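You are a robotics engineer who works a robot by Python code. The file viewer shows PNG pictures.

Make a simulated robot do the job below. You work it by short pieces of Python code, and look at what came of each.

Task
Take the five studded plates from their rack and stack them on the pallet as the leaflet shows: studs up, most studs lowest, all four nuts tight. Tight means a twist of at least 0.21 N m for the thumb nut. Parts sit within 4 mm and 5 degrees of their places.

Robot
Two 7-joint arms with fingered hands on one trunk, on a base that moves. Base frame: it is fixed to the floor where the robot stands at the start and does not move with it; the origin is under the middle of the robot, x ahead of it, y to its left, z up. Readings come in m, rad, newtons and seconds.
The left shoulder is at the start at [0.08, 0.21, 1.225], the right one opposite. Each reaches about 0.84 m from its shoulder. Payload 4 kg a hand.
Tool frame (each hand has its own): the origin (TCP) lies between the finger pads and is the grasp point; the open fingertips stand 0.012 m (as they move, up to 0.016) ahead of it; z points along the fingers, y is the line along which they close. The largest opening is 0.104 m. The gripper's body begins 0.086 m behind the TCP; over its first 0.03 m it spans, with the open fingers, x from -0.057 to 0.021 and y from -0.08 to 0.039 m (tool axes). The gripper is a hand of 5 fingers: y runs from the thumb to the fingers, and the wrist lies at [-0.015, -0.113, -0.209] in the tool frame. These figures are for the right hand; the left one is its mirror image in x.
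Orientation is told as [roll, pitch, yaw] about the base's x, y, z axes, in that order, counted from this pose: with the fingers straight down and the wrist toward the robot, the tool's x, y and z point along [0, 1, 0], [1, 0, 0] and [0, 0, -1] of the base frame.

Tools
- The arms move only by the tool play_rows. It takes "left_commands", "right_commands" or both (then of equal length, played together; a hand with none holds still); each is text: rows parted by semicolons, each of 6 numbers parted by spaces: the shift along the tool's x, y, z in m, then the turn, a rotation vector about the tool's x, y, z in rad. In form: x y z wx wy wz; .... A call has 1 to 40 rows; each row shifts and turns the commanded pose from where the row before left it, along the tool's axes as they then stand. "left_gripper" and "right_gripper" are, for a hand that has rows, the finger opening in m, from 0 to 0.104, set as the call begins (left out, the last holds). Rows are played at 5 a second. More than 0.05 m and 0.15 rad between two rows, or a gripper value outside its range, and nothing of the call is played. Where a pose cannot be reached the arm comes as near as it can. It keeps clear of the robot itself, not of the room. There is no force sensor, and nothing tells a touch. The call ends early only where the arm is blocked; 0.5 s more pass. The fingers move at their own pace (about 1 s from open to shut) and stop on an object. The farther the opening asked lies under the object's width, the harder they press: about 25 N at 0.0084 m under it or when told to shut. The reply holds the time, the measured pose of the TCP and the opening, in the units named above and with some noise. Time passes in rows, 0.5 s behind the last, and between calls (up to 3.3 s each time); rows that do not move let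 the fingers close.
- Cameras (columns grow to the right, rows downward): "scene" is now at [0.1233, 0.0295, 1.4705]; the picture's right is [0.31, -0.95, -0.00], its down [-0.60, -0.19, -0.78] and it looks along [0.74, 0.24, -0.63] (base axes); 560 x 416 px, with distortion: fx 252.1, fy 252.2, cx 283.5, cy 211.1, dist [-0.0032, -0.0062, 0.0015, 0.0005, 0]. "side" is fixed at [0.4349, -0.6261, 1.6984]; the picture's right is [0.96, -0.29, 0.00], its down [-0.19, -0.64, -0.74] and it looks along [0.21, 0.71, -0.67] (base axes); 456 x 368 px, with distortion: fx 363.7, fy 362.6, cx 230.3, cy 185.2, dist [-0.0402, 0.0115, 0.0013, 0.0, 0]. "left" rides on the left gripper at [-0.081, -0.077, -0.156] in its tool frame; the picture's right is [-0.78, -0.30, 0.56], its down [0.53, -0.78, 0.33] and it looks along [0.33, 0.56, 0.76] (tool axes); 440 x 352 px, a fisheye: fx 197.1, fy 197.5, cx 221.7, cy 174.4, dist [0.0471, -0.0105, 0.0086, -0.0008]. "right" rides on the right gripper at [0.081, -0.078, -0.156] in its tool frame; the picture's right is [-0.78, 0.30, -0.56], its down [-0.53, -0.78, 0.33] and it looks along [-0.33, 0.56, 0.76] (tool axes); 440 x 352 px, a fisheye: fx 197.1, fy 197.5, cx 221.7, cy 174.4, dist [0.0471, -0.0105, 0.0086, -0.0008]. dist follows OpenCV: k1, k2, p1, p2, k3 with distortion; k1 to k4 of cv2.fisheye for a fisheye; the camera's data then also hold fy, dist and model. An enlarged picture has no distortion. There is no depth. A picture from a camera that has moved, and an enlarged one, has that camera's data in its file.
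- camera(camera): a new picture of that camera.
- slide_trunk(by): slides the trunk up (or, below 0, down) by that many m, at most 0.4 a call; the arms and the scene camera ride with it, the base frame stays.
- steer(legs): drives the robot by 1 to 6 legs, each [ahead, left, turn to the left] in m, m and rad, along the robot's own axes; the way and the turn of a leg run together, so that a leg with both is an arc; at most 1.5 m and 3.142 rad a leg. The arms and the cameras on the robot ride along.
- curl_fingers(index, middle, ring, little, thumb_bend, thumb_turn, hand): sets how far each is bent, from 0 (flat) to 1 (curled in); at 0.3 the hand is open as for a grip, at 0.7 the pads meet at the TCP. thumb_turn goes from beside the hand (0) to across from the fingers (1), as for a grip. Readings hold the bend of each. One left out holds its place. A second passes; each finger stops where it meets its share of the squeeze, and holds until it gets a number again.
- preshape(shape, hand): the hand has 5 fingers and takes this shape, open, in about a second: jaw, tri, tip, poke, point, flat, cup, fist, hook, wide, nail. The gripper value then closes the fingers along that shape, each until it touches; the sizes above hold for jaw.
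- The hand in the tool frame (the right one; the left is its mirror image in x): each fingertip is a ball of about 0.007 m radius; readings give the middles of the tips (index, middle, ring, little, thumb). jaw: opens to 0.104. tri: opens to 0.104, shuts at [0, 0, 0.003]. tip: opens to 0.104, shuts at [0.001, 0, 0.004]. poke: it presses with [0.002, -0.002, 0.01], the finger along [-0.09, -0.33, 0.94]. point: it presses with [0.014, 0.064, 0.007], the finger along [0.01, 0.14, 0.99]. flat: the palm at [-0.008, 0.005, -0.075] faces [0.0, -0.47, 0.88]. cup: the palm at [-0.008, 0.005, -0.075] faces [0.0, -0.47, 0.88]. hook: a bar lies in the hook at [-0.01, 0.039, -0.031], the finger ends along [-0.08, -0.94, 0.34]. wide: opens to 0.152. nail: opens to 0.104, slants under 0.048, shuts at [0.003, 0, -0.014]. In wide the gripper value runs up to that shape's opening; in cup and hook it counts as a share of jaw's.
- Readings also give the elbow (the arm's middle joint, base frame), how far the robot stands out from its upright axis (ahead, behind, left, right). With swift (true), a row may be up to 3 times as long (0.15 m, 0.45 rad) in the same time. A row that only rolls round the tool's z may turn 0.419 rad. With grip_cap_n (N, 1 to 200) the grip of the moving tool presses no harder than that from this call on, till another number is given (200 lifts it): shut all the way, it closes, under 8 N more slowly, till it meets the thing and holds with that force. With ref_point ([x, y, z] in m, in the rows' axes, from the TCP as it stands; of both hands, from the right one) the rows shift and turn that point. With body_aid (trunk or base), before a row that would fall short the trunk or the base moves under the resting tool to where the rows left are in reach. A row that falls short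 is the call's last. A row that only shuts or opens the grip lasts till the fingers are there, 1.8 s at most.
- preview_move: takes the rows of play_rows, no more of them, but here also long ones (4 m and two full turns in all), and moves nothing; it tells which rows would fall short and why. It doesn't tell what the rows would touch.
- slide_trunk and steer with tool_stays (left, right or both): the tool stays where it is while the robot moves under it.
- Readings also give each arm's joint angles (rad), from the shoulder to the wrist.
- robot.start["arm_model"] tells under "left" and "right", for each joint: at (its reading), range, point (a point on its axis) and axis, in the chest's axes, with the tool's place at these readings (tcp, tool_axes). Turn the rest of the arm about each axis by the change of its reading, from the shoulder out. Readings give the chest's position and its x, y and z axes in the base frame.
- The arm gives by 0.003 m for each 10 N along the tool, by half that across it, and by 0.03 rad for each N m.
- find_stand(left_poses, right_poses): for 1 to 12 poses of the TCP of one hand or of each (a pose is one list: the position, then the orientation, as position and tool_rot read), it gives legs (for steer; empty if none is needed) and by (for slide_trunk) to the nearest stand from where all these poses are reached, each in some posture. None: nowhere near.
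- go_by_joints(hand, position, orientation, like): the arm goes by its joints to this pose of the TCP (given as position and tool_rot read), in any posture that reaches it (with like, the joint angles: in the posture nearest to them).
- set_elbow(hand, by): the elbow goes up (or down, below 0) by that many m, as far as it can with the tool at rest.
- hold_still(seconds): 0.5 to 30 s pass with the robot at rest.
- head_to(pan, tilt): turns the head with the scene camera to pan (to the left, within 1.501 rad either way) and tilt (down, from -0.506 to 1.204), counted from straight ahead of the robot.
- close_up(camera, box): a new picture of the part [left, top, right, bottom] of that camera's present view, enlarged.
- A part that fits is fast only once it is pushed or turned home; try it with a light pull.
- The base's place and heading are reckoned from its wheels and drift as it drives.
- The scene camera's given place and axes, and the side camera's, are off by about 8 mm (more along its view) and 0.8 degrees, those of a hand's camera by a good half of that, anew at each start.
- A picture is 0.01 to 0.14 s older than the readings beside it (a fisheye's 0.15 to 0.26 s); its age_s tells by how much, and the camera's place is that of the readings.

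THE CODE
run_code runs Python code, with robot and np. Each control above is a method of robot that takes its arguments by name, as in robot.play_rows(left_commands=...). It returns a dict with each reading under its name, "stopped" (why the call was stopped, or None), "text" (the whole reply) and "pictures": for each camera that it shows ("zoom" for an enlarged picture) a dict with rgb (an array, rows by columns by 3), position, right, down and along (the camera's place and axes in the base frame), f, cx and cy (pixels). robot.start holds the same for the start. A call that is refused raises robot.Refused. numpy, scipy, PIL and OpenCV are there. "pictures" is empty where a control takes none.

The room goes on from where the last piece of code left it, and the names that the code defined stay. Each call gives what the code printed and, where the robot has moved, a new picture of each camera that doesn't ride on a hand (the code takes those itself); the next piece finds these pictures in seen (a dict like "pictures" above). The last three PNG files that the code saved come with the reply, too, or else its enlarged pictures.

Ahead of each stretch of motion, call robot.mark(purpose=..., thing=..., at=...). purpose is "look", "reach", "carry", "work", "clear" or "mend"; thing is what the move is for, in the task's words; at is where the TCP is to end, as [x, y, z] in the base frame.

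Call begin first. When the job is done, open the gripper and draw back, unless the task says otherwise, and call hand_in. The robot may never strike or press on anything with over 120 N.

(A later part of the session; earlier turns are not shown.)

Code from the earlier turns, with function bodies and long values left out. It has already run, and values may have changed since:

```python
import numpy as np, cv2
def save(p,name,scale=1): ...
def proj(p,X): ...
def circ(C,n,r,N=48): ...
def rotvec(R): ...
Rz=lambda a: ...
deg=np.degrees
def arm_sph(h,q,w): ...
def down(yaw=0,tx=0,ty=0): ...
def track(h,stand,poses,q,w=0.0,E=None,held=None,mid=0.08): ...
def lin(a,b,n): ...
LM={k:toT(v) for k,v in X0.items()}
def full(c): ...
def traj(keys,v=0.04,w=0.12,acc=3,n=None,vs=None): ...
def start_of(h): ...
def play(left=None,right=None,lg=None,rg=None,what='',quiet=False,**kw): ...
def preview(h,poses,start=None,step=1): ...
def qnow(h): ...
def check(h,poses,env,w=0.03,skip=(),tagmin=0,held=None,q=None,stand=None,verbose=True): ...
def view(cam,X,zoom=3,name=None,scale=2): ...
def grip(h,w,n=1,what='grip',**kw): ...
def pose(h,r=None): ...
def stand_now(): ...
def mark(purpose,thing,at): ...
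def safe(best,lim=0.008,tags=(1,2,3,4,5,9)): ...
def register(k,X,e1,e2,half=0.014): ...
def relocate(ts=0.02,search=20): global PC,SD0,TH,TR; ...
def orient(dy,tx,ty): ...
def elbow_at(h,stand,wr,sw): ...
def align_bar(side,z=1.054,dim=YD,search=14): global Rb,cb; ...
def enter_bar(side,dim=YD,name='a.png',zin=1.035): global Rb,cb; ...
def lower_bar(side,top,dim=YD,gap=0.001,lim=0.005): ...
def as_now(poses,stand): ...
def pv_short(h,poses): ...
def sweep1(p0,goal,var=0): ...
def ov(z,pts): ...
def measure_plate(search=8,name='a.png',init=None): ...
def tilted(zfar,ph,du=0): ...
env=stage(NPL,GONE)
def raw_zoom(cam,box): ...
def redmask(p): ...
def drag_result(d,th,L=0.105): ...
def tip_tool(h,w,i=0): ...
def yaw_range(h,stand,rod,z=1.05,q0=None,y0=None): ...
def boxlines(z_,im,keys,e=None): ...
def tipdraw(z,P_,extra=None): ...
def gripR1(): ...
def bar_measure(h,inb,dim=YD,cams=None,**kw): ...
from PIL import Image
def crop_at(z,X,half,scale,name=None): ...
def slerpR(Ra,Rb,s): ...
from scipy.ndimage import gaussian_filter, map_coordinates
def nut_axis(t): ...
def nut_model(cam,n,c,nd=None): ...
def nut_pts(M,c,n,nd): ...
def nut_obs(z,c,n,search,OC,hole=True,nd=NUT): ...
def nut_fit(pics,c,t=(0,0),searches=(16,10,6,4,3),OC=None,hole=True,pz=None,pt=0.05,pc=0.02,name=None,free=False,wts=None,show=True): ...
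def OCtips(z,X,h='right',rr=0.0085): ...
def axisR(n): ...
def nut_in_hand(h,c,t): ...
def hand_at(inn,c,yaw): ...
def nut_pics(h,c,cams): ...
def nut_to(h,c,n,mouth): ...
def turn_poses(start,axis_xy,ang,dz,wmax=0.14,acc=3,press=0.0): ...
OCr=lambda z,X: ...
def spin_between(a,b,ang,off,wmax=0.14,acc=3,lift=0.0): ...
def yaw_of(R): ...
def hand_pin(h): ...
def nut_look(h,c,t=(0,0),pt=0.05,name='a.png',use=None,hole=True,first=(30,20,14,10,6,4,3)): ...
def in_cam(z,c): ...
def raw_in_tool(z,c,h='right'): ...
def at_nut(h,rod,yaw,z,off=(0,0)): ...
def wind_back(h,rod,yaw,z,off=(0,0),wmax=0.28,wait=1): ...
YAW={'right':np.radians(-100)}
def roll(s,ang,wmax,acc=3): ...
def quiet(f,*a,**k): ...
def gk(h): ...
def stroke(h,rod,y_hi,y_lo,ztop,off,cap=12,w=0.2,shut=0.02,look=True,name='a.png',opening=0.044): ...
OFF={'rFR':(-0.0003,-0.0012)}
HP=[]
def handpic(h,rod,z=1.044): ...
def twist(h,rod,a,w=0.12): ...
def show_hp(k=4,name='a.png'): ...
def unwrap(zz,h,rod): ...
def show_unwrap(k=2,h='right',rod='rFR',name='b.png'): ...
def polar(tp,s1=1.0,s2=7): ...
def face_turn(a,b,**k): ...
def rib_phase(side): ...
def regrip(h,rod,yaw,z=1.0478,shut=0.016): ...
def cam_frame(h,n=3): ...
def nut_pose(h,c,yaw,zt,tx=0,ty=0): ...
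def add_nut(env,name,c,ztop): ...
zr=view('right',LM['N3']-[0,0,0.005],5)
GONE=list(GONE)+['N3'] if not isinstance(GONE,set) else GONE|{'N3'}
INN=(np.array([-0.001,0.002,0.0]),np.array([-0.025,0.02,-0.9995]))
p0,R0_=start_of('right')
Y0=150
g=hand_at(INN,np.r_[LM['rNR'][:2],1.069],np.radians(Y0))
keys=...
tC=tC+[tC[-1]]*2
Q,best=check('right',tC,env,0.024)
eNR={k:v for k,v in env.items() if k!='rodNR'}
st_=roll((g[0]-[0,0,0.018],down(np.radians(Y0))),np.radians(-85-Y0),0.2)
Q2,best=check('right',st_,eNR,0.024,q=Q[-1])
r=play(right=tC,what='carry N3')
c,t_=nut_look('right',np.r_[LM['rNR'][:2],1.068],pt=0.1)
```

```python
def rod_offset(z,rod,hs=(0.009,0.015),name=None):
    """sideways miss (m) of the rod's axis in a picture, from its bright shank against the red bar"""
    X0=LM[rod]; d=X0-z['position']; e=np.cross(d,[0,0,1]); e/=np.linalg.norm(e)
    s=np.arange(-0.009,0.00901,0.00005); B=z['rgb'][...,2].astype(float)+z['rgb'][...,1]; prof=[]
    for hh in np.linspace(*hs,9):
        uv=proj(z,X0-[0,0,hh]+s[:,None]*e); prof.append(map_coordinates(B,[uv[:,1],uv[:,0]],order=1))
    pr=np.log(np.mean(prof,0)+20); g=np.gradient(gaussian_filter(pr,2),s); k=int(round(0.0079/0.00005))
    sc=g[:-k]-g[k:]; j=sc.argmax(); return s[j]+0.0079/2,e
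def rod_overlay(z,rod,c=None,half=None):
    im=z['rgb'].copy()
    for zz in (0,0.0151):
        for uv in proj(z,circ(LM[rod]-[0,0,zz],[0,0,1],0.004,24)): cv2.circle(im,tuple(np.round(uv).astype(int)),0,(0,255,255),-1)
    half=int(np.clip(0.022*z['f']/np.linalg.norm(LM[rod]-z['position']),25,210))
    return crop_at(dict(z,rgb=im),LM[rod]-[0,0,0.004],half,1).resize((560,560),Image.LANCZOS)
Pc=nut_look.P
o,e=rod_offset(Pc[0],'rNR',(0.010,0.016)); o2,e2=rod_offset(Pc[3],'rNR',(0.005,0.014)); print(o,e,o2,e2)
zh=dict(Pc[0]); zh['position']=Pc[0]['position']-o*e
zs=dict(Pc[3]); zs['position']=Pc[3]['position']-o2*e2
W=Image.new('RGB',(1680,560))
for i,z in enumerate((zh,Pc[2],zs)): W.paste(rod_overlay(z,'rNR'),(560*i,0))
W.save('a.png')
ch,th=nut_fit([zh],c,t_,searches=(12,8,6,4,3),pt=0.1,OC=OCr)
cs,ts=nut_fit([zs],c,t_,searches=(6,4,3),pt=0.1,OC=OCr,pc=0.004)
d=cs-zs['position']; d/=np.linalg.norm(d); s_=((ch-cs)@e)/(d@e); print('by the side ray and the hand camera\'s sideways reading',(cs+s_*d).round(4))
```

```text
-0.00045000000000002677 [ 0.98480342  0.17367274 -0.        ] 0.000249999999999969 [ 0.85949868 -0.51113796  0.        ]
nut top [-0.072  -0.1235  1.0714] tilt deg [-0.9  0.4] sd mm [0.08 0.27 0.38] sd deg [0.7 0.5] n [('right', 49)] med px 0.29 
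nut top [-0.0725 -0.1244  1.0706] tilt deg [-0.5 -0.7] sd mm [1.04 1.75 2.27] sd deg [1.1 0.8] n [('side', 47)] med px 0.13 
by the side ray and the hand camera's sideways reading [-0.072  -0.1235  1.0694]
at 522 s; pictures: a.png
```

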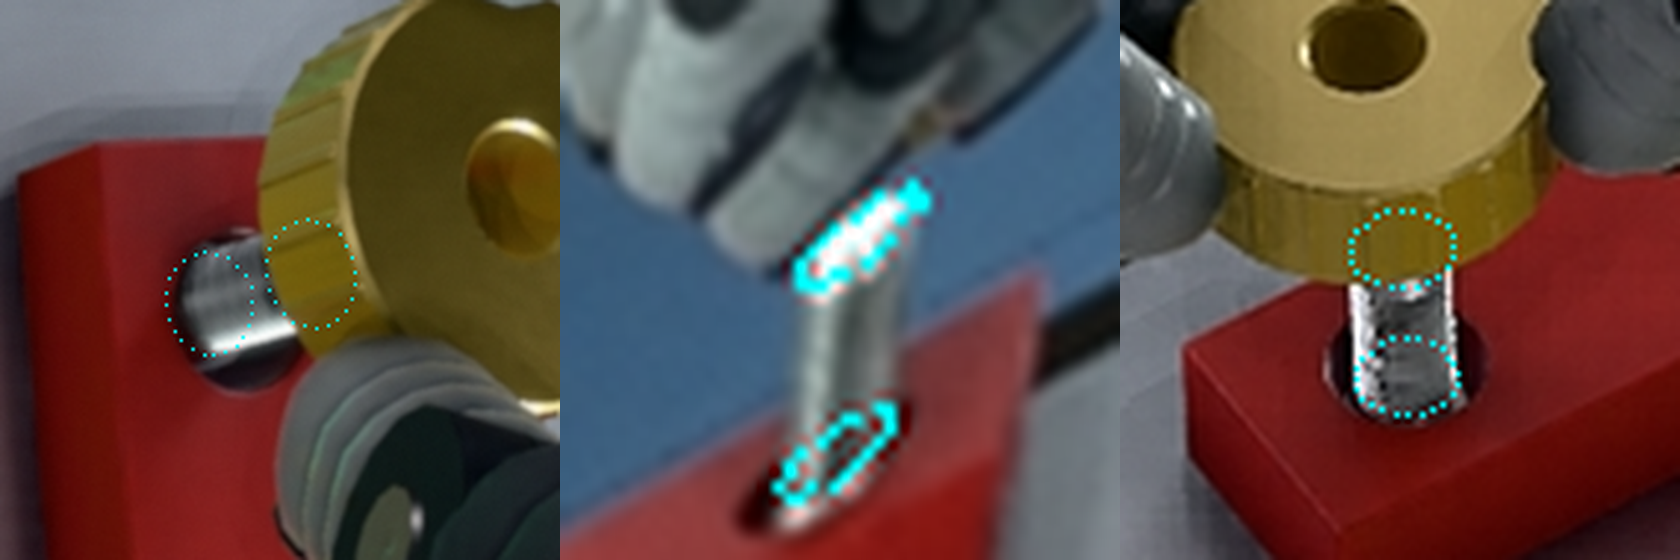

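```python
c=np.array([-0.0721,-0.1240,1.070]); n=nut_axis(np.radians([-0.7,0.0]))
g1=nut_to('right',c,n,np.r_[LM['rNR'][:2],1.050]); s0=start_of('right')
t=[((s0[0]*0.6+g1[0]*0.4),slerpR(s0[1],g1[1],0.5)),g1]+[(g1[0]-[0,0,z],g1[1]) for z in (0.002,0.004,0.006,0.0073,0.0073)]
mark('work','thumb nut',t[-1][0]-[0,0,0.007])
r=play(right=t,what='nut on tip'); print(r['right_fingertips'])
c,t_=nut_look('right',np.r_[LM['rNR'][:2],1.0585],pt=0.1)
zs=nut_look.P[3]; d=c-zs['position']; s_=(np.r_[LM['rNR'][:2]-c[:2]]@d[:2])/(d[:2]@d[:2]); print('on the rod axis the side ray gives',(c+s_*d).round(4))
```

```text
nut on tip right t 523.9 at [-0.0684 -0.1287  1.0579] off mm [-1.1 -0.9  0.3] deg [ 0.34 -0.1  -0.1 ] grip 0.0251
[[0.0048, 0.0198, 0.0044], [-0.0102, 0.019, 0.0033], [-0.0284, 0.0153, -0.0001], [-0.0428, 0.0165, -0.0123], [0.0009, -0.0166, 0.0024]]
right pinned by 0 of 0; shift mm [0. 0. 0.] deg [0. 0. 0.] []
   fit rejected
scene pinned by 14 of 14; shift mm [-0.3 -0.   0.3] deg [-0.   -0.02  0.01] []
left pinned by 18 of 18; shift mm [ 0.2 -0.4 -2.3] deg [-0.26 -0.12  0.07] []
nut top [-0.0707 -0.1256  1.059 ] tilt deg [-0.4 -1. ] sd mm [0.08 0.26 0.37] sd deg [0.8 0.6] n [('right', 47)] med px 0.31 
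nut top [-0.0702 -0.1264  1.0588] tilt deg [-0.  -2.1] sd mm [1.01 1.69 2.23] sd deg [1.  0.8] n [('side', 49)] med px 0.09 
MOUTH [-0.0702 -0.1258  1.0431] tilt [-0.  -2.1] top in commanded tool [ 0.0002  0.0033 -0.0012]
on the rod axis the side ray gives [-0.0696 -0.1254  1.0576]
at 524 s; pictures: scene, side, a.png
```

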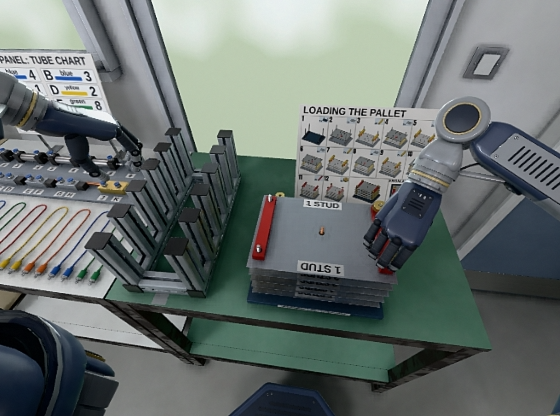

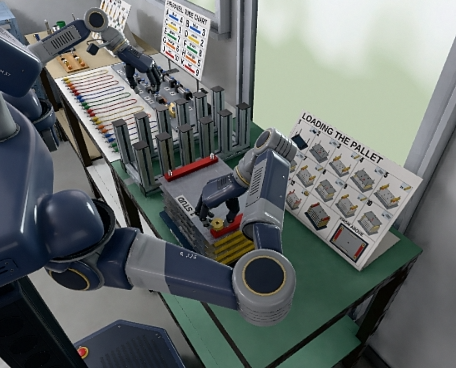

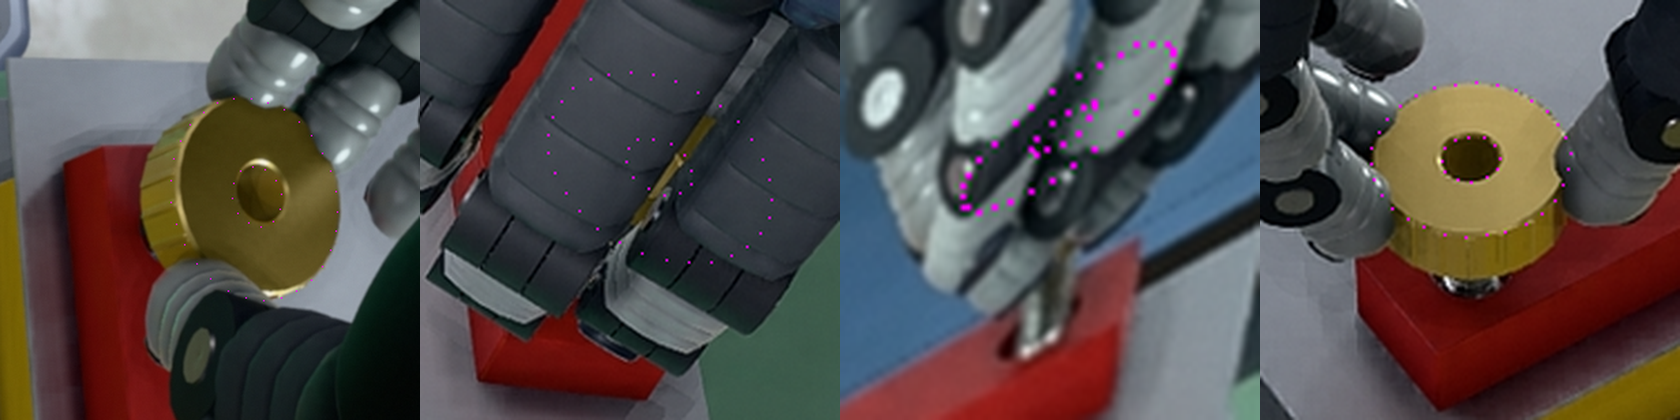

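```python
s0=start_of('right'); s1=(s0[0]+[0,0.0007,-0.007],s0[1])
ax=(s1[0]+s1[1]@np.array([0.0,0.0026,0.005]))[:2]; print(ax)
t=[(s0[0]+(s1[0]-s0[0])*x,s0[1]) for x in (0.2,0.5,0.8,1)]+turn_poses(s1,ax,-np.radians(232),0.0012,wmax=0.147,press=0.0007); t=t+[t[-1]]
Q,best=check('right',t,eNR,0.024); safe(best,0.008); print(len(t),pv_short('right',t))
mark('work','thumb nut',t[-1][0])
r=play(right=t,what='start N3'); YAW['right']=np.radians(150-232); print(r['right_fingertips'],r['right_joint angles'])
c,t_=nut_look('right',np.r_[LM['rNR'][:2],1.0515])
```

```text
[-0.06965666 -0.1256274 ]
right 36 rows; ik err 0.0000 at 34; joint margin 0.06 at 31; self 0.105; {0: (0.006, 'redR', 29), 1: (0.043, 'redR', 25), 2: (0.115, 'redR', 3), 3: (0.155, 'stud_0', 32), 4: (0.16, 'nutFR_1', 3), 5: (0.232, 'stack', 2)}
36 every row is in reach
start N3 right t 531.3 at [-0.0703 -0.1239  1.0494] off mm [-0.3 -1.   0.7] deg [ 0.13 -0.27  0.04] grip 0.0248
[[0.0055, 0.0201, 0.0033], [-0.0102, 0.019, 0.0033], [-0.0284, 0.0153, -0.0001], [-0.0428, 0.0165, -0.0123], [0.0003, -0.017, 0.0025]] [0.363, 1.943, -1.682, 1.899, 1.74, -2.011, 2.882]
right pinned by 5 of 5; shift mm [-0.2  3.  -0.8] deg [-0.17  0.1   0.56] []
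scene pinned by 9 of 9; shift mm [-0.2 -0.   0.4] deg [-0. -0.  0.] []
left pinned by 17 of 18; shift mm [ 1.1 -0.6 -2.3] deg [-0.25 -0.07  0.06] ['N2']
nut top [-0.0698 -0.1242  1.0527] tilt deg [-0.3 -1.3] sd mm [0.18 0.21 0.37] sd deg [0.6 0.6] n [('right', 57)] med px 0.39 
nut top [-0.0705 -0.1248  1.0512] tilt deg [0.  0.7] sd mm [0.06 0.07 0.08] sd deg [0.5 0.6] n [('right', 56), ('scene', 53)] med px 0.30 
MOUTH [-0.0706 -0.125   1.0354] tilt [0.  0.7] top in commanded tool [-0.0009  0.0019 -0.0024]
at 531 s; pictures: scene, side, a.png
```

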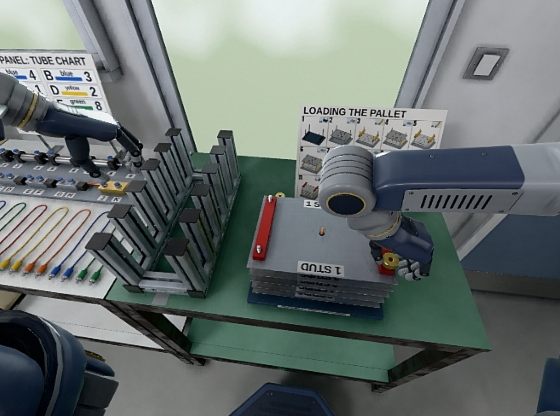

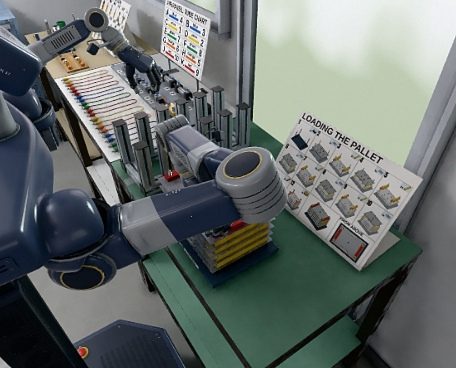

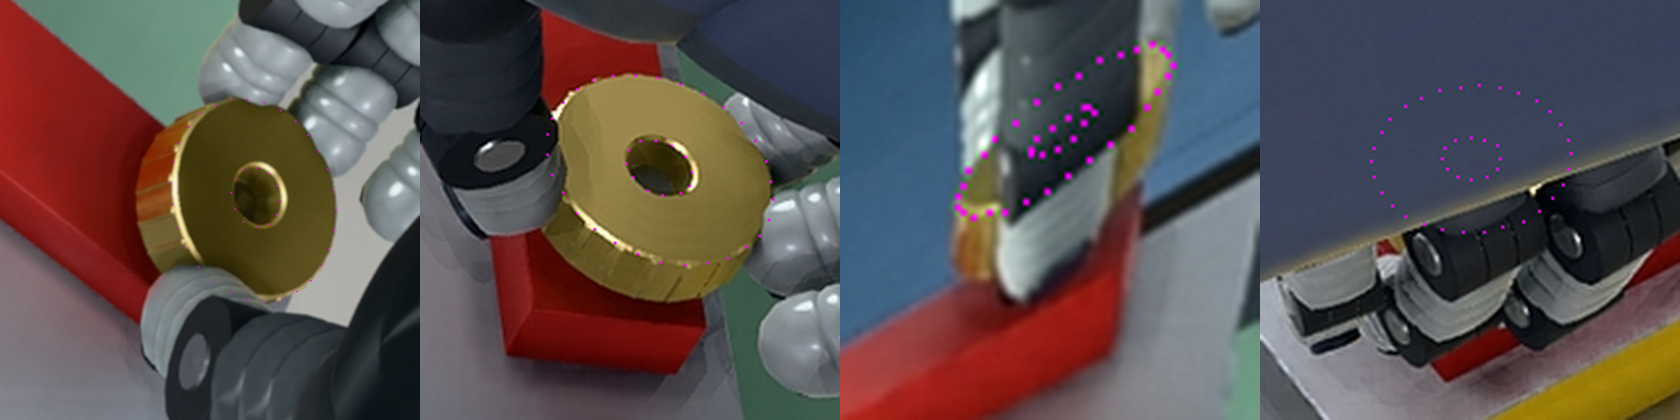

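```python
OFF['rNR']=(0.0002,-0.0003)
hi=165
for y in (180,175,170):
    t=wind_back('right','rNR',np.radians(y),1.051,off=OFF['rNR'],wait=2,wmax=0.3)
    tx=pv_short('right',t); print(y,tx)
    if 'every row' in tx: hi=y-3; break
zt=c[2]
for i in range(2):
    c=stroke('right','rNR',hi,-80,zt,OFF['rNR'],cap=15)
    assert 0.0004<zt-c[2]<0.0014,(zt,c); zt=c[2]
```

```text
180 every row is in reach
wind back right t 536.9 at [-0.0717 -0.1265  1.0505] off mm [-1.6 -1.2 -0.7] deg [0.24 0.16 0.25] grip 0.0441
grip right t 538.6 at [-0.0706 -0.127   1.0495] off mm [-0.5 -1.8 -1.7] deg [ 0.24  0.16 -0.09] grip 0.0253
  tips [[0.0055, 0.0189, 0.0039], [-0.0107, 0.018, 0.0031], [-0.0004, -0.0193, 0.0018]]
turn right t 544.4 at [-0.0703 -0.125   1.0502] off mm [-0.2  0.2 -1. ] deg [ 0.08 -0.1  -0.01] grip 0.0238
  tips [[0.0055, 0.0189, 0.0039], [-0.0109, 0.0176, 0.0036], [0.001, -0.0203, 0.0027]] [0.41, 1.93, -1.628, 1.943, 1.712, -2.012, 2.857]
  nut top [-0.0706 -0.1248  1.0501] tilt deg [-0.4  0.8] sd mm [0.06 0.07 0.08] sd deg [0.5 0.7] n [('right', 53), ('scene', 50)] med px 0.22 
  MOUTH [-0.0705 -0.1251  1.0343] tilt [-0.4  0.8] top in commanded tool [-0.0004 -0.0005  0.0011]
wind back right t 550.3 at [-0.0715 -0.1255  1.0515] off mm [-1.4 -0.3  1.4] deg [ 0.16 -0.18  0.26] grip 0.0432
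grip right t 552.0 at [-0.0707 -0.1273  1.0512] off mm [-0.6 -2.1  1.1] deg [ 0.04 -0.29  0.08] grip 0.023
  tips [[0.0062, 0.0175, 0.0043], [-0.0108, 0.0174, 0.0031], [0.0006, -0.0201, 0.0028]]
turn right t 557.5 at [-0.0694 -0.1262  1.0499] off mm [ 0.7 -0.9 -0.2] deg [ 0.25 -0.07  0.1 ] grip 0.0229
  tips [[0.0069, 0.0184, 0.0038], [-0.0108, 0.0174, 0.0031], [0.0006, -0.0201, 0.0028]] [0.408, 1.922, -1.632, 1.943, 1.705, -2.011, 2.859]
  nut top [-0.0706 -0.1248  1.0493] tilt deg [-0.3  0.4] sd mm [0.06 0.07 0.08] sd deg [0.5 0.7] n [('right', 55), ('scene', 52)] med px 0.26 
  MOUTH [-0.0705 -0.1249  1.0335] tilt [-0.3  0.4] top in commanded tool [-0.0004 -0.0006  0.0008]
at 557 s; pictures: scene, side, a.png
```

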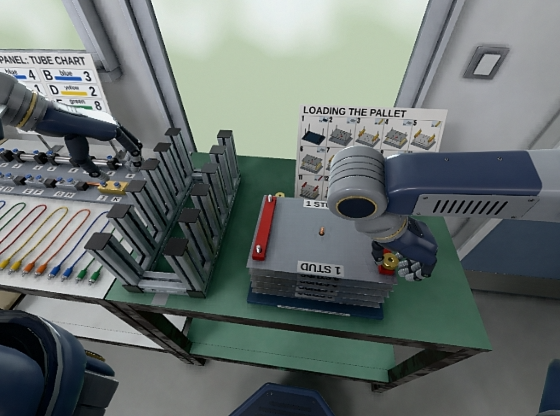

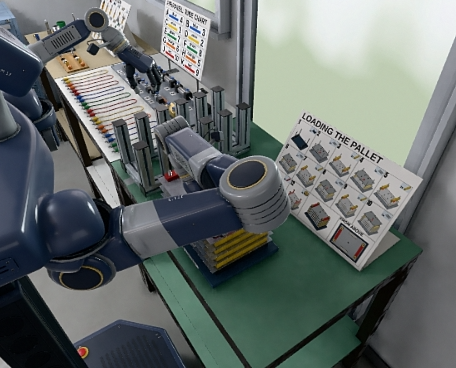

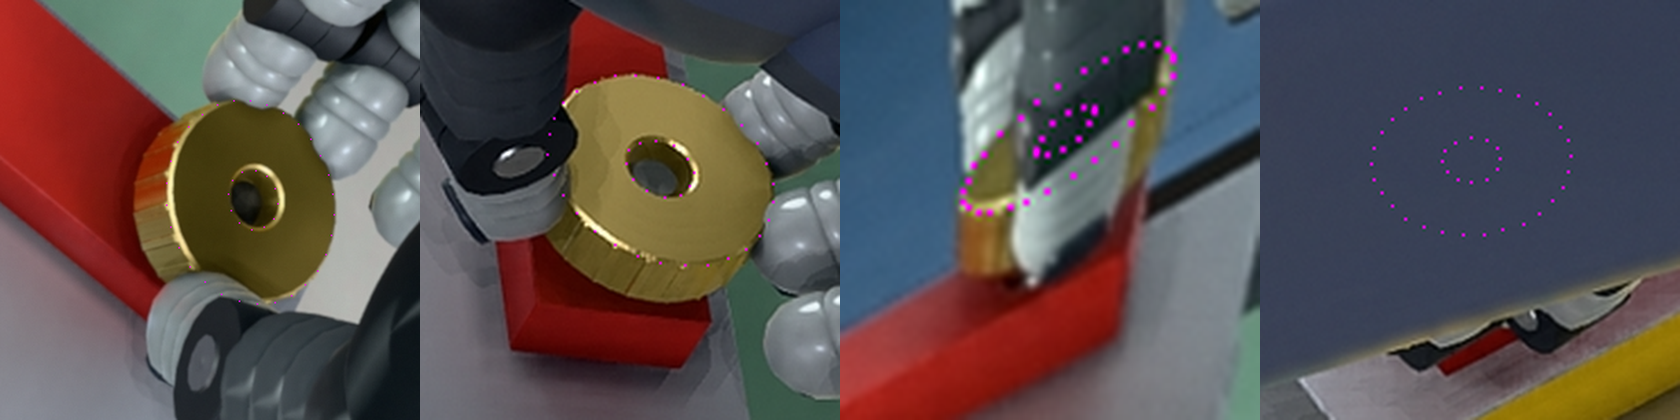

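```python
for i in range(2):
    c=stroke('right','rNR',hi,-80,zt,OFF['rNR'],cap=15)
    assert 0.0004<zt-c[2]<0.0014,(zt,c); zt=c[2]
```

```text
wind back right t 563.6 at [-0.0715 -0.1262  1.0501] off mm [-1.4 -1.   0.8] deg [0.07 0.17 0.03] grip 0.0442
grip right t 564.7 at [-0.0701 -0.1259  1.0488] off mm [-0.  -0.7 -0.5] deg [ 0.07  0.17 -0.09] grip 0.0266
  tips [[0.0057, 0.0195, 0.0024], [-0.011, 0.0189, 0.0031], [-0.0006, -0.0183, 0.0024]]
turn right t 570.1 at [-0.0714 -0.1244  1.0484] off mm [-1.3  0.9 -0.9] deg [ 0.24 -0.36  0.5 ] grip 0.0261
  tips [[0.0057, 0.0195, 0.0024], [-0.0116, 0.0187, 0.0019], [-0.0002, -0.0186, 0.0015]] [0.407, 1.923, -1.635, 1.944, 1.698, -2.005, 2.857]
  nut top [-0.0706 -0.1249  1.0485] tilt deg [-0.9  0.7] sd mm [0.06 0.07 0.08] sd deg [0.5 0.7] n [('right', 49), ('scene', 47)] med px 0.23 
  MOUTH [-0.0703 -0.1251  1.0327] tilt [-0.9  0.7] top in commanded tool [-0.0004 -0.0004  0.0009]
wind back right t 575.8 at [-0.0706 -0.125   1.0484] off mm [-0.5  0.3 -0.1] deg [0.06 0.11 0.2 ] grip 0.0448
grip right t 576.9 at [-0.0701 -0.1251  1.0478] off mm [ 0.   0.2 -0.7] deg [ 0.12  0.17 -0.15] grip 0.0273
  tips [[0.0058, 0.0204, 0.0038], [-0.0112, 0.0186, 0.0036], [0.0004, -0.018, 0.0024]]
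turn right t 582.4 at [-0.0703 -0.1259  1.047 ] off mm [-0.2 -0.6 -1.5] deg [ 0.35 -0.34  0.33] grip 0.0227
  tips [[0.0064, 0.0189, 0.0034], [-0.011, 0.0175, 0.0024], [0.0006, -0.0188, 0.0032]] [0.41, 1.911, -1.635, 1.944, 1.691, -2.007, 2.859]
  nut top [-0.0706 -0.1248  1.0475] tilt deg [-0.3  0.1] sd mm [0.06 0.07 0.08] sd deg [0.5 0.7] n [('right', 49), ('scene', 52)] med px 0.26 
  MOUTH [-0.0705 -0.1248  1.0317] tilt [-0.3  0.1] top in commanded tool [-0.0004 -0.0005  0.0009]
at 582 s; pictures: scene, side, a.png
```

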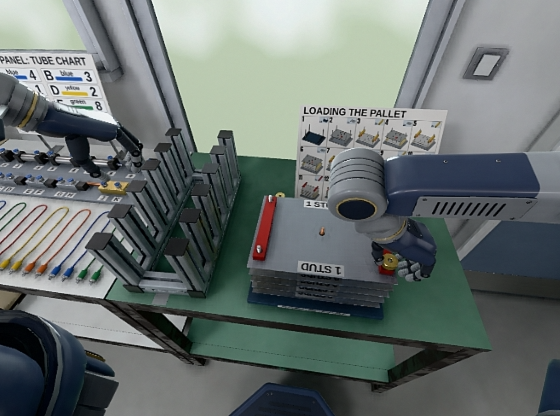

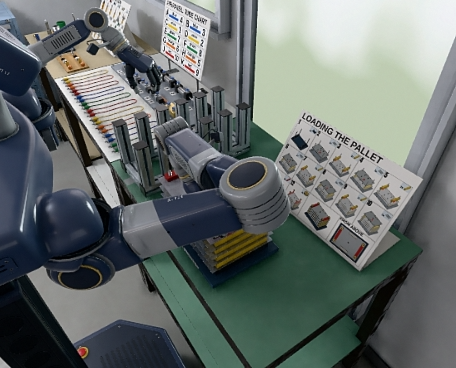

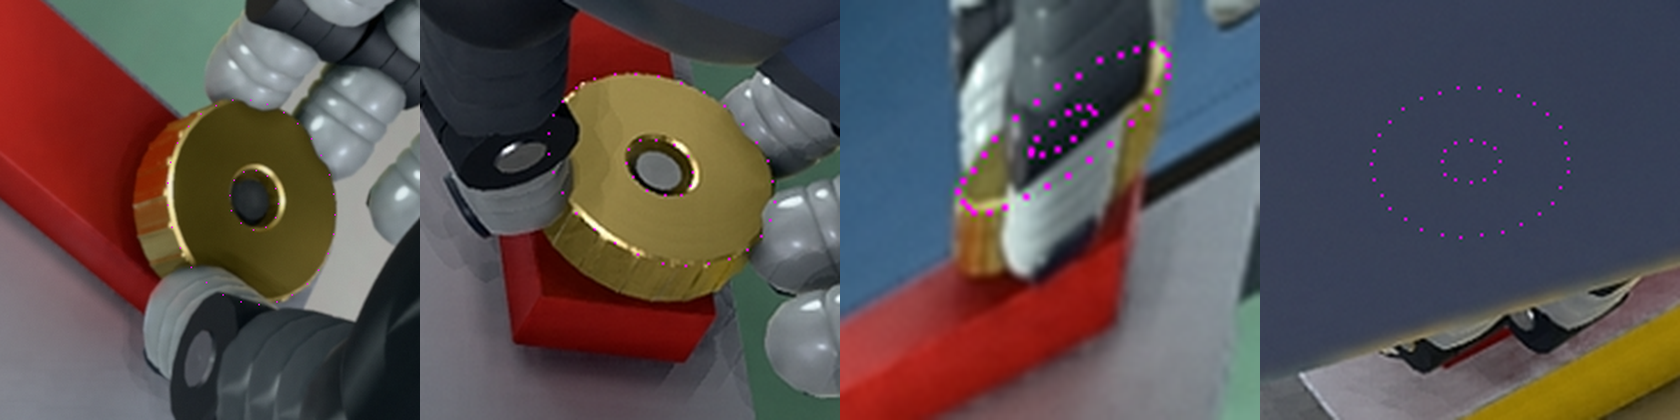

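```python
h='right'; rod='rNR'
def ribs(k=3,show=True):
    out=[]
    for y,zz in HP[-k:]:
        s,tp,a0,c_=unwrap(zz,h,rod); ph,amp=rib_phase(s); out.append((round(float(deg(y))),round(ph,1),round(float((ph+deg(a0))%18),1),round(amp)))
    print('  yaw, rib phase to camera, to the world, strength:',out)
    if show: show_hp(k)
    return out
regrip(h,rod,177,z=1.0478)
r=twist(h,rod,189,w=0.16); o=ribs(3)
```

```text
wind back right t 588.5 at [-0.0714 -0.1256  1.046 ] off mm [-1.3 -0.4 -1.8] deg [0.24 0.22 0.31] grip 0.0415
grip right t 589.6 at [-0.0699 -0.1266  1.0461] off mm [ 0.2 -1.4 -1.7] deg [0.07 0.17 0.03] grip 0.0239
[0.61, 0.62, 0.63, 0.63, 0.62, 1.0] [[0.0054, 0.0192, 0.0035], [-0.0111, 0.0181, 0.0025], [-0.0281, 0.0159, 0.0004], [-0.0425, 0.0192, -0.0127], [-0.0011, -0.0176, 0.0015]]
twist 189 right t 594.7 at [-0.0725 -0.1245  1.0475] off mm [-2.4  0.8 -0.3] deg [ 0.48 -0.22  0.4 ] grip 0.0232
  yaw -12 tips [[0.0056, 0.0188, 0.0039], [-0.0111, 0.0181, 0.0025], [-0.0001, -0.0181, 0.0024]]
  yaw, rib phase to camera, to the world, strength: [(177, -3.2, 15.8, 7), (177, -4.3, 15.6, 7), (-12, -4.2, 7.6, 14)]
at 595 s; pictures: scene, side, a.png
```

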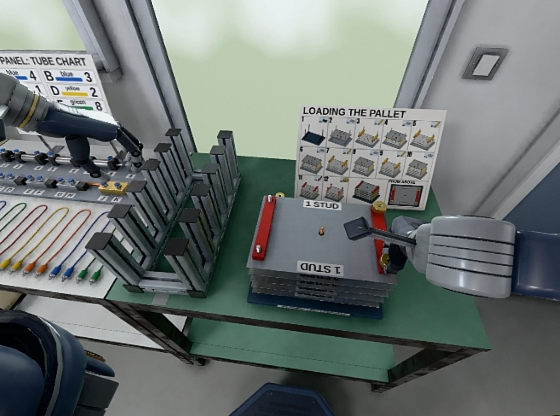

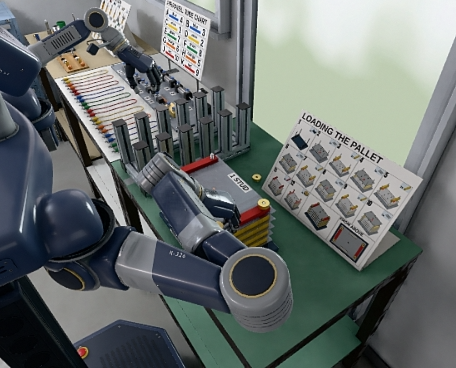

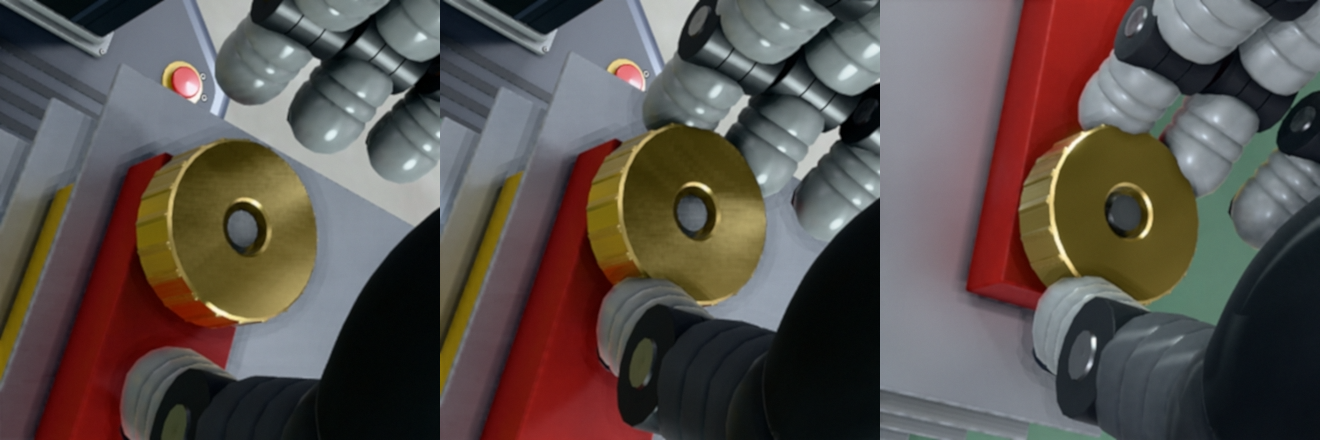

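```python
M0={}
def gauge(h):
    pc,Rc,n,_=cam_frame(h,1); p,R=start_of(h); M=R.T@Rc; d=R.T@(pc-p)
    if h not in M0: M0[h]=(M,d)
    dM=M@M0[h][0].T; tcp=d-dM@M0[h][1]
    print('  gauge (%d marks): turn in tool deg'%n[0],deg(rotvec(dM)).round(2),'lag deg %.2f'%-deg(rotvec(dM))[2],'TCP shift in tool mm',(tcp*1000).round(1))
    return rotvec(dM),tcp
gauge(h)
for i in range(3):
    r=twist(h,rod,22.5,w=0.13); gauge(h); o=ribs(2,show=False)
    lag=(o[1][1]-o[0][1]+4)%18-4
    if abs(lag)>3: break
show_hp(4)
```

```text
gauge (12 marks): turn in tool deg [0. 0. 0.] lag deg -0.00 TCP shift in tool mm [ 0. -0. -0.]
twist 22 right t 596.1 at [-0.0718 -0.1263  1.046 ] off mm [-1.7 -1.1 -1.8] deg [ 0.35 -0.1   0.61] grip 0.0233
  yaw -34 tips [[0.0056, 0.0188, 0.0039], [-0.0111, 0.0181, 0.0025], [-0.0001, -0.0181, 0.0024]]
  gauge (13 marks): turn in tool deg [ 0.14 -0.18 -0.35] lag deg 0.35 TCP shift in tool mm [0.  0.4 0.5]
  yaw, rib phase to camera, to the world, strength: [(-12, -4.2, 7.6, 14), (-34, -3.9, 3.1, 19)]
twist 22 right t 597.7 at [-0.0717 -0.1261  1.0459] off mm [-1.5 -0.8 -1.9] deg [ 0.11 -0.27  0.53] grip 0.0233
  yaw -57 tips [[0.0056, 0.0188, 0.0039], [-0.0111, 0.0181, 0.0025], [-0.0001, -0.0181, 0.0024]]
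  gauge (7 marks): turn in tool deg [ 0.02 -0.26 -0.02] lag deg 0.02 TCP shift in tool mm [-0.2  0.3  0.3]
  yaw, rib phase to camera, to the world, strength: [(-34, -3.9, 3.1, 19), (-57, -3.1, 17.6, 15)]
twist 22 right t 599.1 at [-0.0708 -0.1248  1.0467] off mm [-0.7  0.5 -1.1] deg [ 0.31 -0.12  0.46] grip 0.0233
  yaw -79 tips [[0.0056, 0.0188, 0.0039], [-0.0111, 0.0181, 0.0025], [-0.0012, -0.0184, 0.0034]]
  gauge (5 marks): turn in tool deg [ 0.29 -0.38 -0.49] lag deg 0.49 TCP shift in tool mm [-0.1  0.4  0. ]
  yaw, rib phase to camera, to the world, strength: [(-57, -3.1, 17.6, 15), (-79, -0.2, 15.5, 14)]
at 599 s; pictures: scene, side, a.png
```

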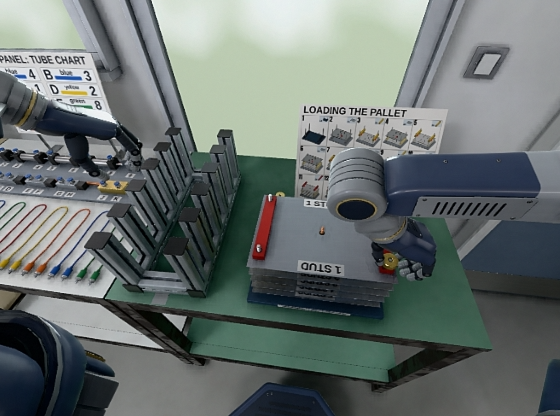

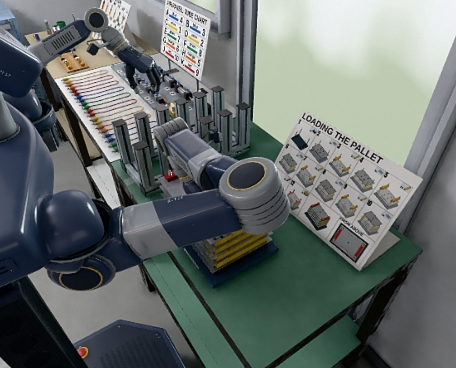

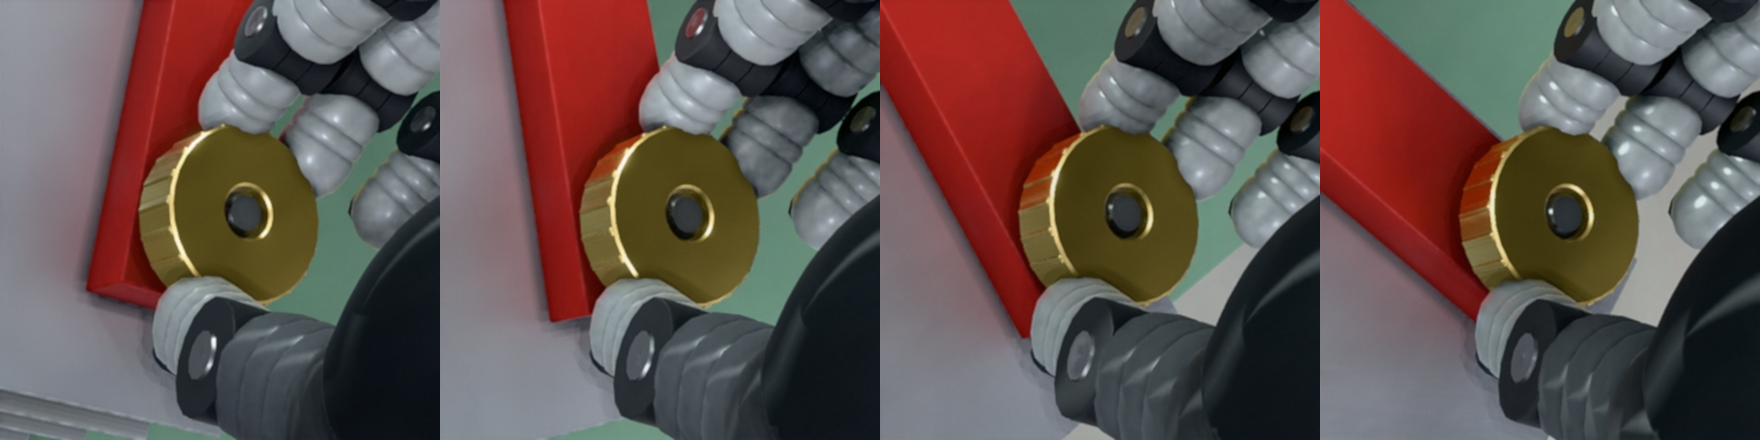

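```python
e2=eNR; yaw=50
t=wind_back(h,rod,np.radians(yaw),1.0478,off=OFF[rod],wait=2,wmax=0.3); t=t+[t[-1]]
(Q,best),txt=quiet(check,h,t,e2,0.044); safe(best,0.008); assert 'every row' in preview(h,t)['text']
mark('work','thumb nut',t[-1][0])
r=play(right=t,rg=0.044,what='wind back'); YAW[h]=np.radians(yaw); handpic(h,rod); M0.clear(); gauge(h)
r=grip(h,0.016,grip_cap_n=200); handpic(h,rod); gauge(h)
for i in range(2):
    r=twist(h,rod,14,w=0.13); gauge(h)
o=ribs(5)
```

```text
wind back right t 603.4 at [-0.0714 -0.1272  1.048 ] off mm [-1.3 -2.   0.2] deg [ 0.21 -0.02  0.45] grip 0.0439
  gauge (9 marks): turn in tool deg [0. 0. 0.] lag deg -0.00 TCP shift in tool mm [ 0. -0. -0.]
grip right t 604.7 at [-0.0702 -0.1264  1.0472] off mm [-0.1 -1.2 -0.6] deg [ 0.21 -0.02  0.45] grip 0.0222
[0.61, 0.63, 0.65, 0.66, 0.61, 1.0] [[0.0063, 0.0205, 0.0037], [-0.0107, 0.0176, 0.004], [-0.0285, 0.014, 0.0006], [-0.0419, 0.0146, -0.0115], [-0.0001, -0.0193, 0.0021]]
  gauge (9 marks): turn in tool deg [0.06 0.07 0.15] lag deg -0.15 TCP shift in tool mm [-0.  -0.4  0.5]
twist 14 right t 606.2 at [-0.0705 -0.1264  1.0473] off mm [-0.4 -1.2 -0.5] deg [ 0.43 -0.11  0.3 ] grip 0.0212
  yaw 36 tips [[0.0075, 0.0193, 0.0044], [-0.0107, 0.0176, 0.004], [-0.0024, -0.0177, 0.0017]]
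  gauge (11 marks): turn in tool deg [-0.19  0.22  0.11] lag deg -0.11 TCP shift in tool mm [-0.1 -0.4 -0.1]
twist 14 right t 607.6 at [-0.0707 -0.1264  1.0473] off mm [-0.6 -1.1 -0.5] deg [-0.03 -0.07  0.43] grip 0.0214
  yaw 22 tips [[0.0075, 0.0193, 0.0044], [-0.0107, 0.0176, 0.004], [-0.0015, -0.0184, 0.0016]]
  gauge (14 marks): turn in tool deg [ 0.05  0.2  -0.09] lag deg 0.09 TCP shift in tool mm [-0.1 -0.4  0.3]
  yaw, rib phase to camera, to the world, strength: [(-79, -0.2, 15.5, 14), (50, -4.6, 14.9, 10), (50, -4.8, 14.8, 10), (36, 7.0, 12.7, 13), (22, 7.3, 16.6, 14)]
at 608 s; pictures: scene, side
```

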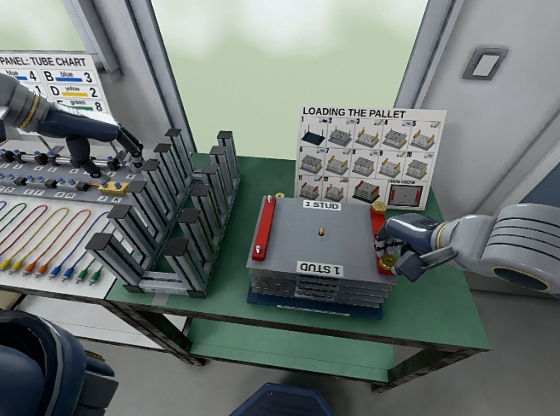

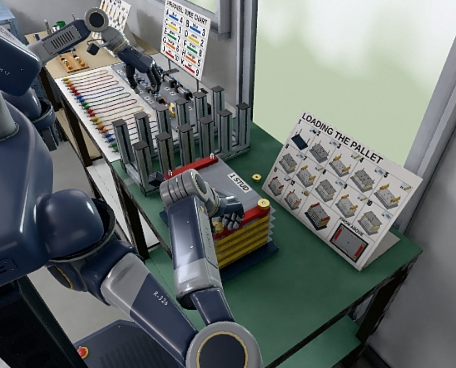

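```python
for i in range(3):
    r=twist(h,rod,14,w=0.13); gauge(h); o=ribs(2,show=False)
    turned=(o[0][2]-o[1][2]+2)%18-2; print('  nut turned %.1f'%turned)
    if turned<3: break
show_hp(4)
```

```text
twist 14 right t 608.7 at [-0.073  -0.1277  1.0472] off mm [-2.9 -2.4 -0.6] deg [ 0.2  -0.2   0.57] grip 0.0218
  yaw 8 tips [[0.0055, 0.0191, 0.0043], [-0.0106, 0.016, 0.0035], [-0.0006, -0.0192, 0.0018]]
  gauge (9 marks): turn in tool deg [ 0.01  0.03 -1.91] lag deg 1.91 TCP shift in tool mm [-0.9 -0.5  0.5]
  yaw, rib phase to camera, to the world, strength: [(22, 7.3, 16.6, 14), (8, 5.5, 1.6, 11)]
  nut turned 15.0
twist 14 right t 610.0 at [-0.0732 -0.1272  1.0472] off mm [-3.  -1.9 -0.6] deg [ 0.26 -0.31  0.82] grip 0.0212
  yaw -6 tips [[0.0055, 0.0191, 0.0043], [-0.0106, 0.016, 0.0035], [-0.0027, -0.0189, 0.0026]]
  gauge (15 marks): turn in tool deg [ 0.01  0.19 -0.27] lag deg 0.27 TCP shift in tool mm [-0.6 -0.6  0.2]
  yaw, rib phase to camera, to the world, strength: [(8, 5.5, 1.6, 11), (-6, -7.3, 10.8, 13)]
  nut turned 8.8
twist 14 right t 611.5 at [-0.0701 -0.1225  1.0478] off mm [-0.   2.8  0. ] deg [ 0.18 -0.19  0.32] grip 0.0212
  yaw -20 tips [[0.0049, 0.017, 0.0034], [-0.0119, 0.0181, 0.0036], [0.0055, -0.017, 0.0018]]
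  gauge (12 marks): turn in tool deg [ 0.26  0.5  -0.27] lag deg 0.27 TCP shift in tool mm [ 3.6 -0.2 -0.6]
  yaw, rib phase to camera, to the world, strength: [(-6, -7.3, 10.8, 13), (-20, 8.1, 10.3, 10)]
  nut turned 0.5
at 611 s; pictures: scene, side, a.png
```

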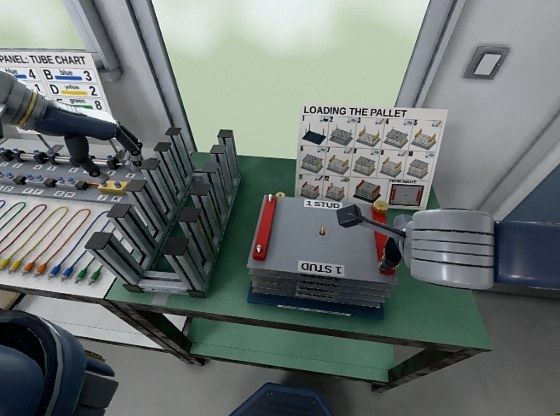

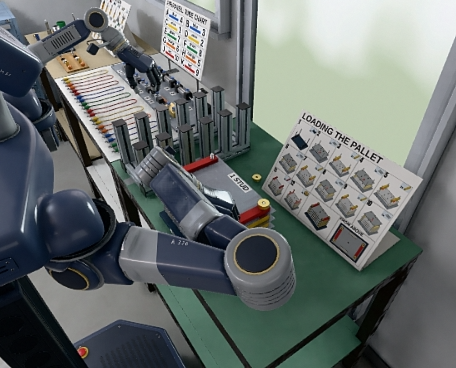

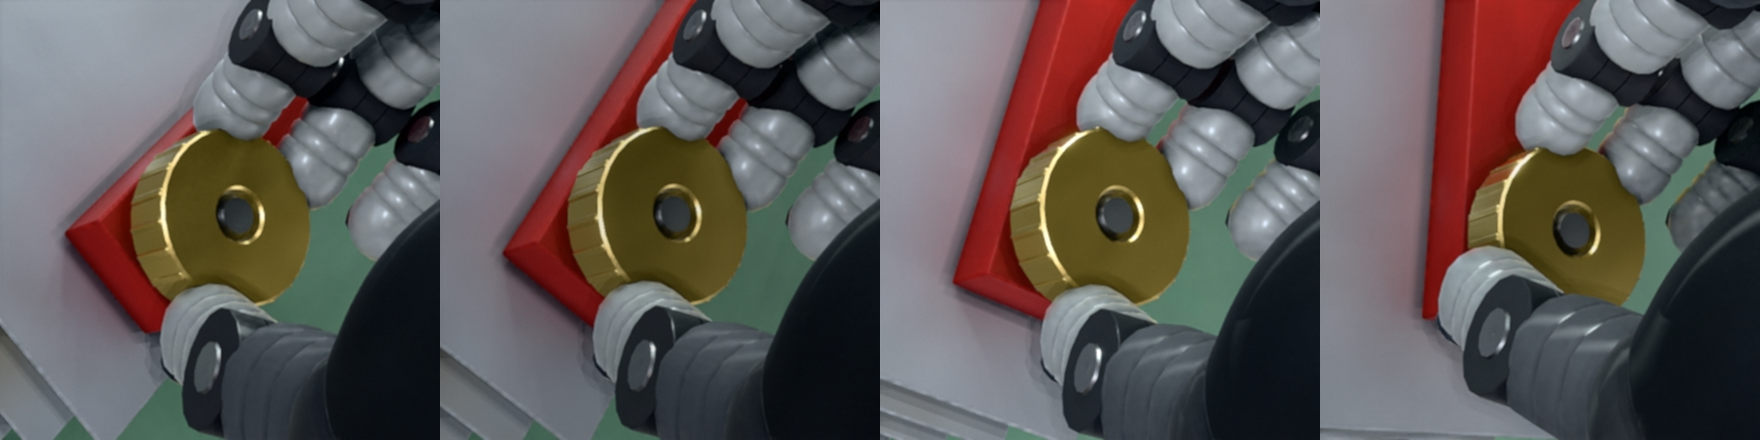

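```python
def twist(h,rod,a,w=0.12,still=2,shift=None):
    s=start_of(h); t=roll(s,-np.radians(a),w,acc=2)
    if NCT[h].any() or shift is not None:
        A=s[0]+s[1]@NCT[h]; n=len(t); t=[(A-R@(NCT[h]+(0 if shift is None else np.array(shift)*(i+1)/n)),R) for i,(_,R) in enumerate(t)]
        if shift is not None: NCT[h]=NCT[h]+shift
    t=t+[t[-1]]*still
    r=play(**{h:t},what='twist %d'%a); YAW[h]-=np.radians(a); print('  yaw %.0f tips'%deg(YAW[h]),np.array(r[h+'_fingertips'])[[0,1,4]].tolist()); handpic(h,rod); return r
NCT={'right':np.zeros(3),'left':np.zeros(3)}
def low_regrip(h,rod,yaw,z=1.045,nc=(0.0015,0.001,0),shut=0.0):
    e2={k:v for k,v in env.items() if k!='rod'+rod[1:] and not k.startswith('nut'+rod[1:])}
    t=wind_back(h,rod,np.radians(yaw),1.0478,off=OFF[rod],wait=2,wmax=0.3); p,R=t[-1]
    g=np.r_[p[:2],z]-R@np.array(nc); t=t[:-1]+[((p+g)/2,R),(g,R),(g,R),(g,R)]
    (Q,best),txt=quiet(check,h,t,e2,0.044); safe(best,0.008); assert 'every row' in preview(h,t)['text']
    mark('work','thumb nut',g); NCT[h]=np.array(nc,float)
    r=play(**{h:t,gk(h):0.044},what='wind back'); YAW[h]=np.radians(yaw); handpic(h,rod); M0.clear(); gauge(h)
    r=grip(h,shut,n=2,grip_cap_n=200); handpic(h,rod); gauge(h)
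OFF['rNR']=(0.0008,0.0005)
low_regrip(h,rod,100)
r=twist(h,rod,14,w=0.13); gauge(h)
o=ribs(4)
```

```text
wind back right t 615.8 at [-0.0691 -0.1254  1.0454] off mm [-1.2 -0.2  0.4] deg [ 0.24 -0.02  0.41] grip 0.0445
  gauge (3 marks): turn in tool deg [0. 0. 0.] lag deg -0.00 TCP shift in tool mm [ 0. -0. -0.]
grip right t 617.7 at [-0.0687 -0.1263  1.045 ] off mm [-0.8 -1.1  0. ] deg [ 0.24 -0.02  0.3 ] grip 0.0211
[0.6, 0.64, 0.66, 0.66, 0.62, 1.0] [[0.0059, 0.0189, 0.0043], [-0.0116, 0.0156, 0.003], [-0.0284, 0.0126, 0.0005], [-0.0419, 0.015, -0.0124], [0.0004, -0.0177, 0.0028]]
  gauge (4 marks): turn in tool deg [0.25 0.02 0.21] lag deg -0.21 TCP shift in tool mm [ 0.1 -2.   0.4]
twist 14 right t 619.1 at [-0.0691 -0.1267  1.045 ] off mm [-1.  -1.1  0. ] deg [0.35 0.15 0.66] grip 0.0168
  yaw 86 tips [[0.0068, 0.0184, 0.0039], [-0.0106, 0.0147, 0.0044], [-0.0036, -0.0176, 0.0015]]
  gauge (4 marks): turn in tool deg [ 0.43 -1.16  0.18] lag deg -0.18 TCP shift in tool mm [ 2.2 -3.4 -2. ]
  yaw, rib phase to camera, to the world, strength: [(-20, 8.1, 10.3, 10), (100, -4.4, 11.1, 8), (100, -4.4, 11.5, 7), (86, 8.5, 11.1, 9)]
at 619 s; pictures: scene, side, a.png
```

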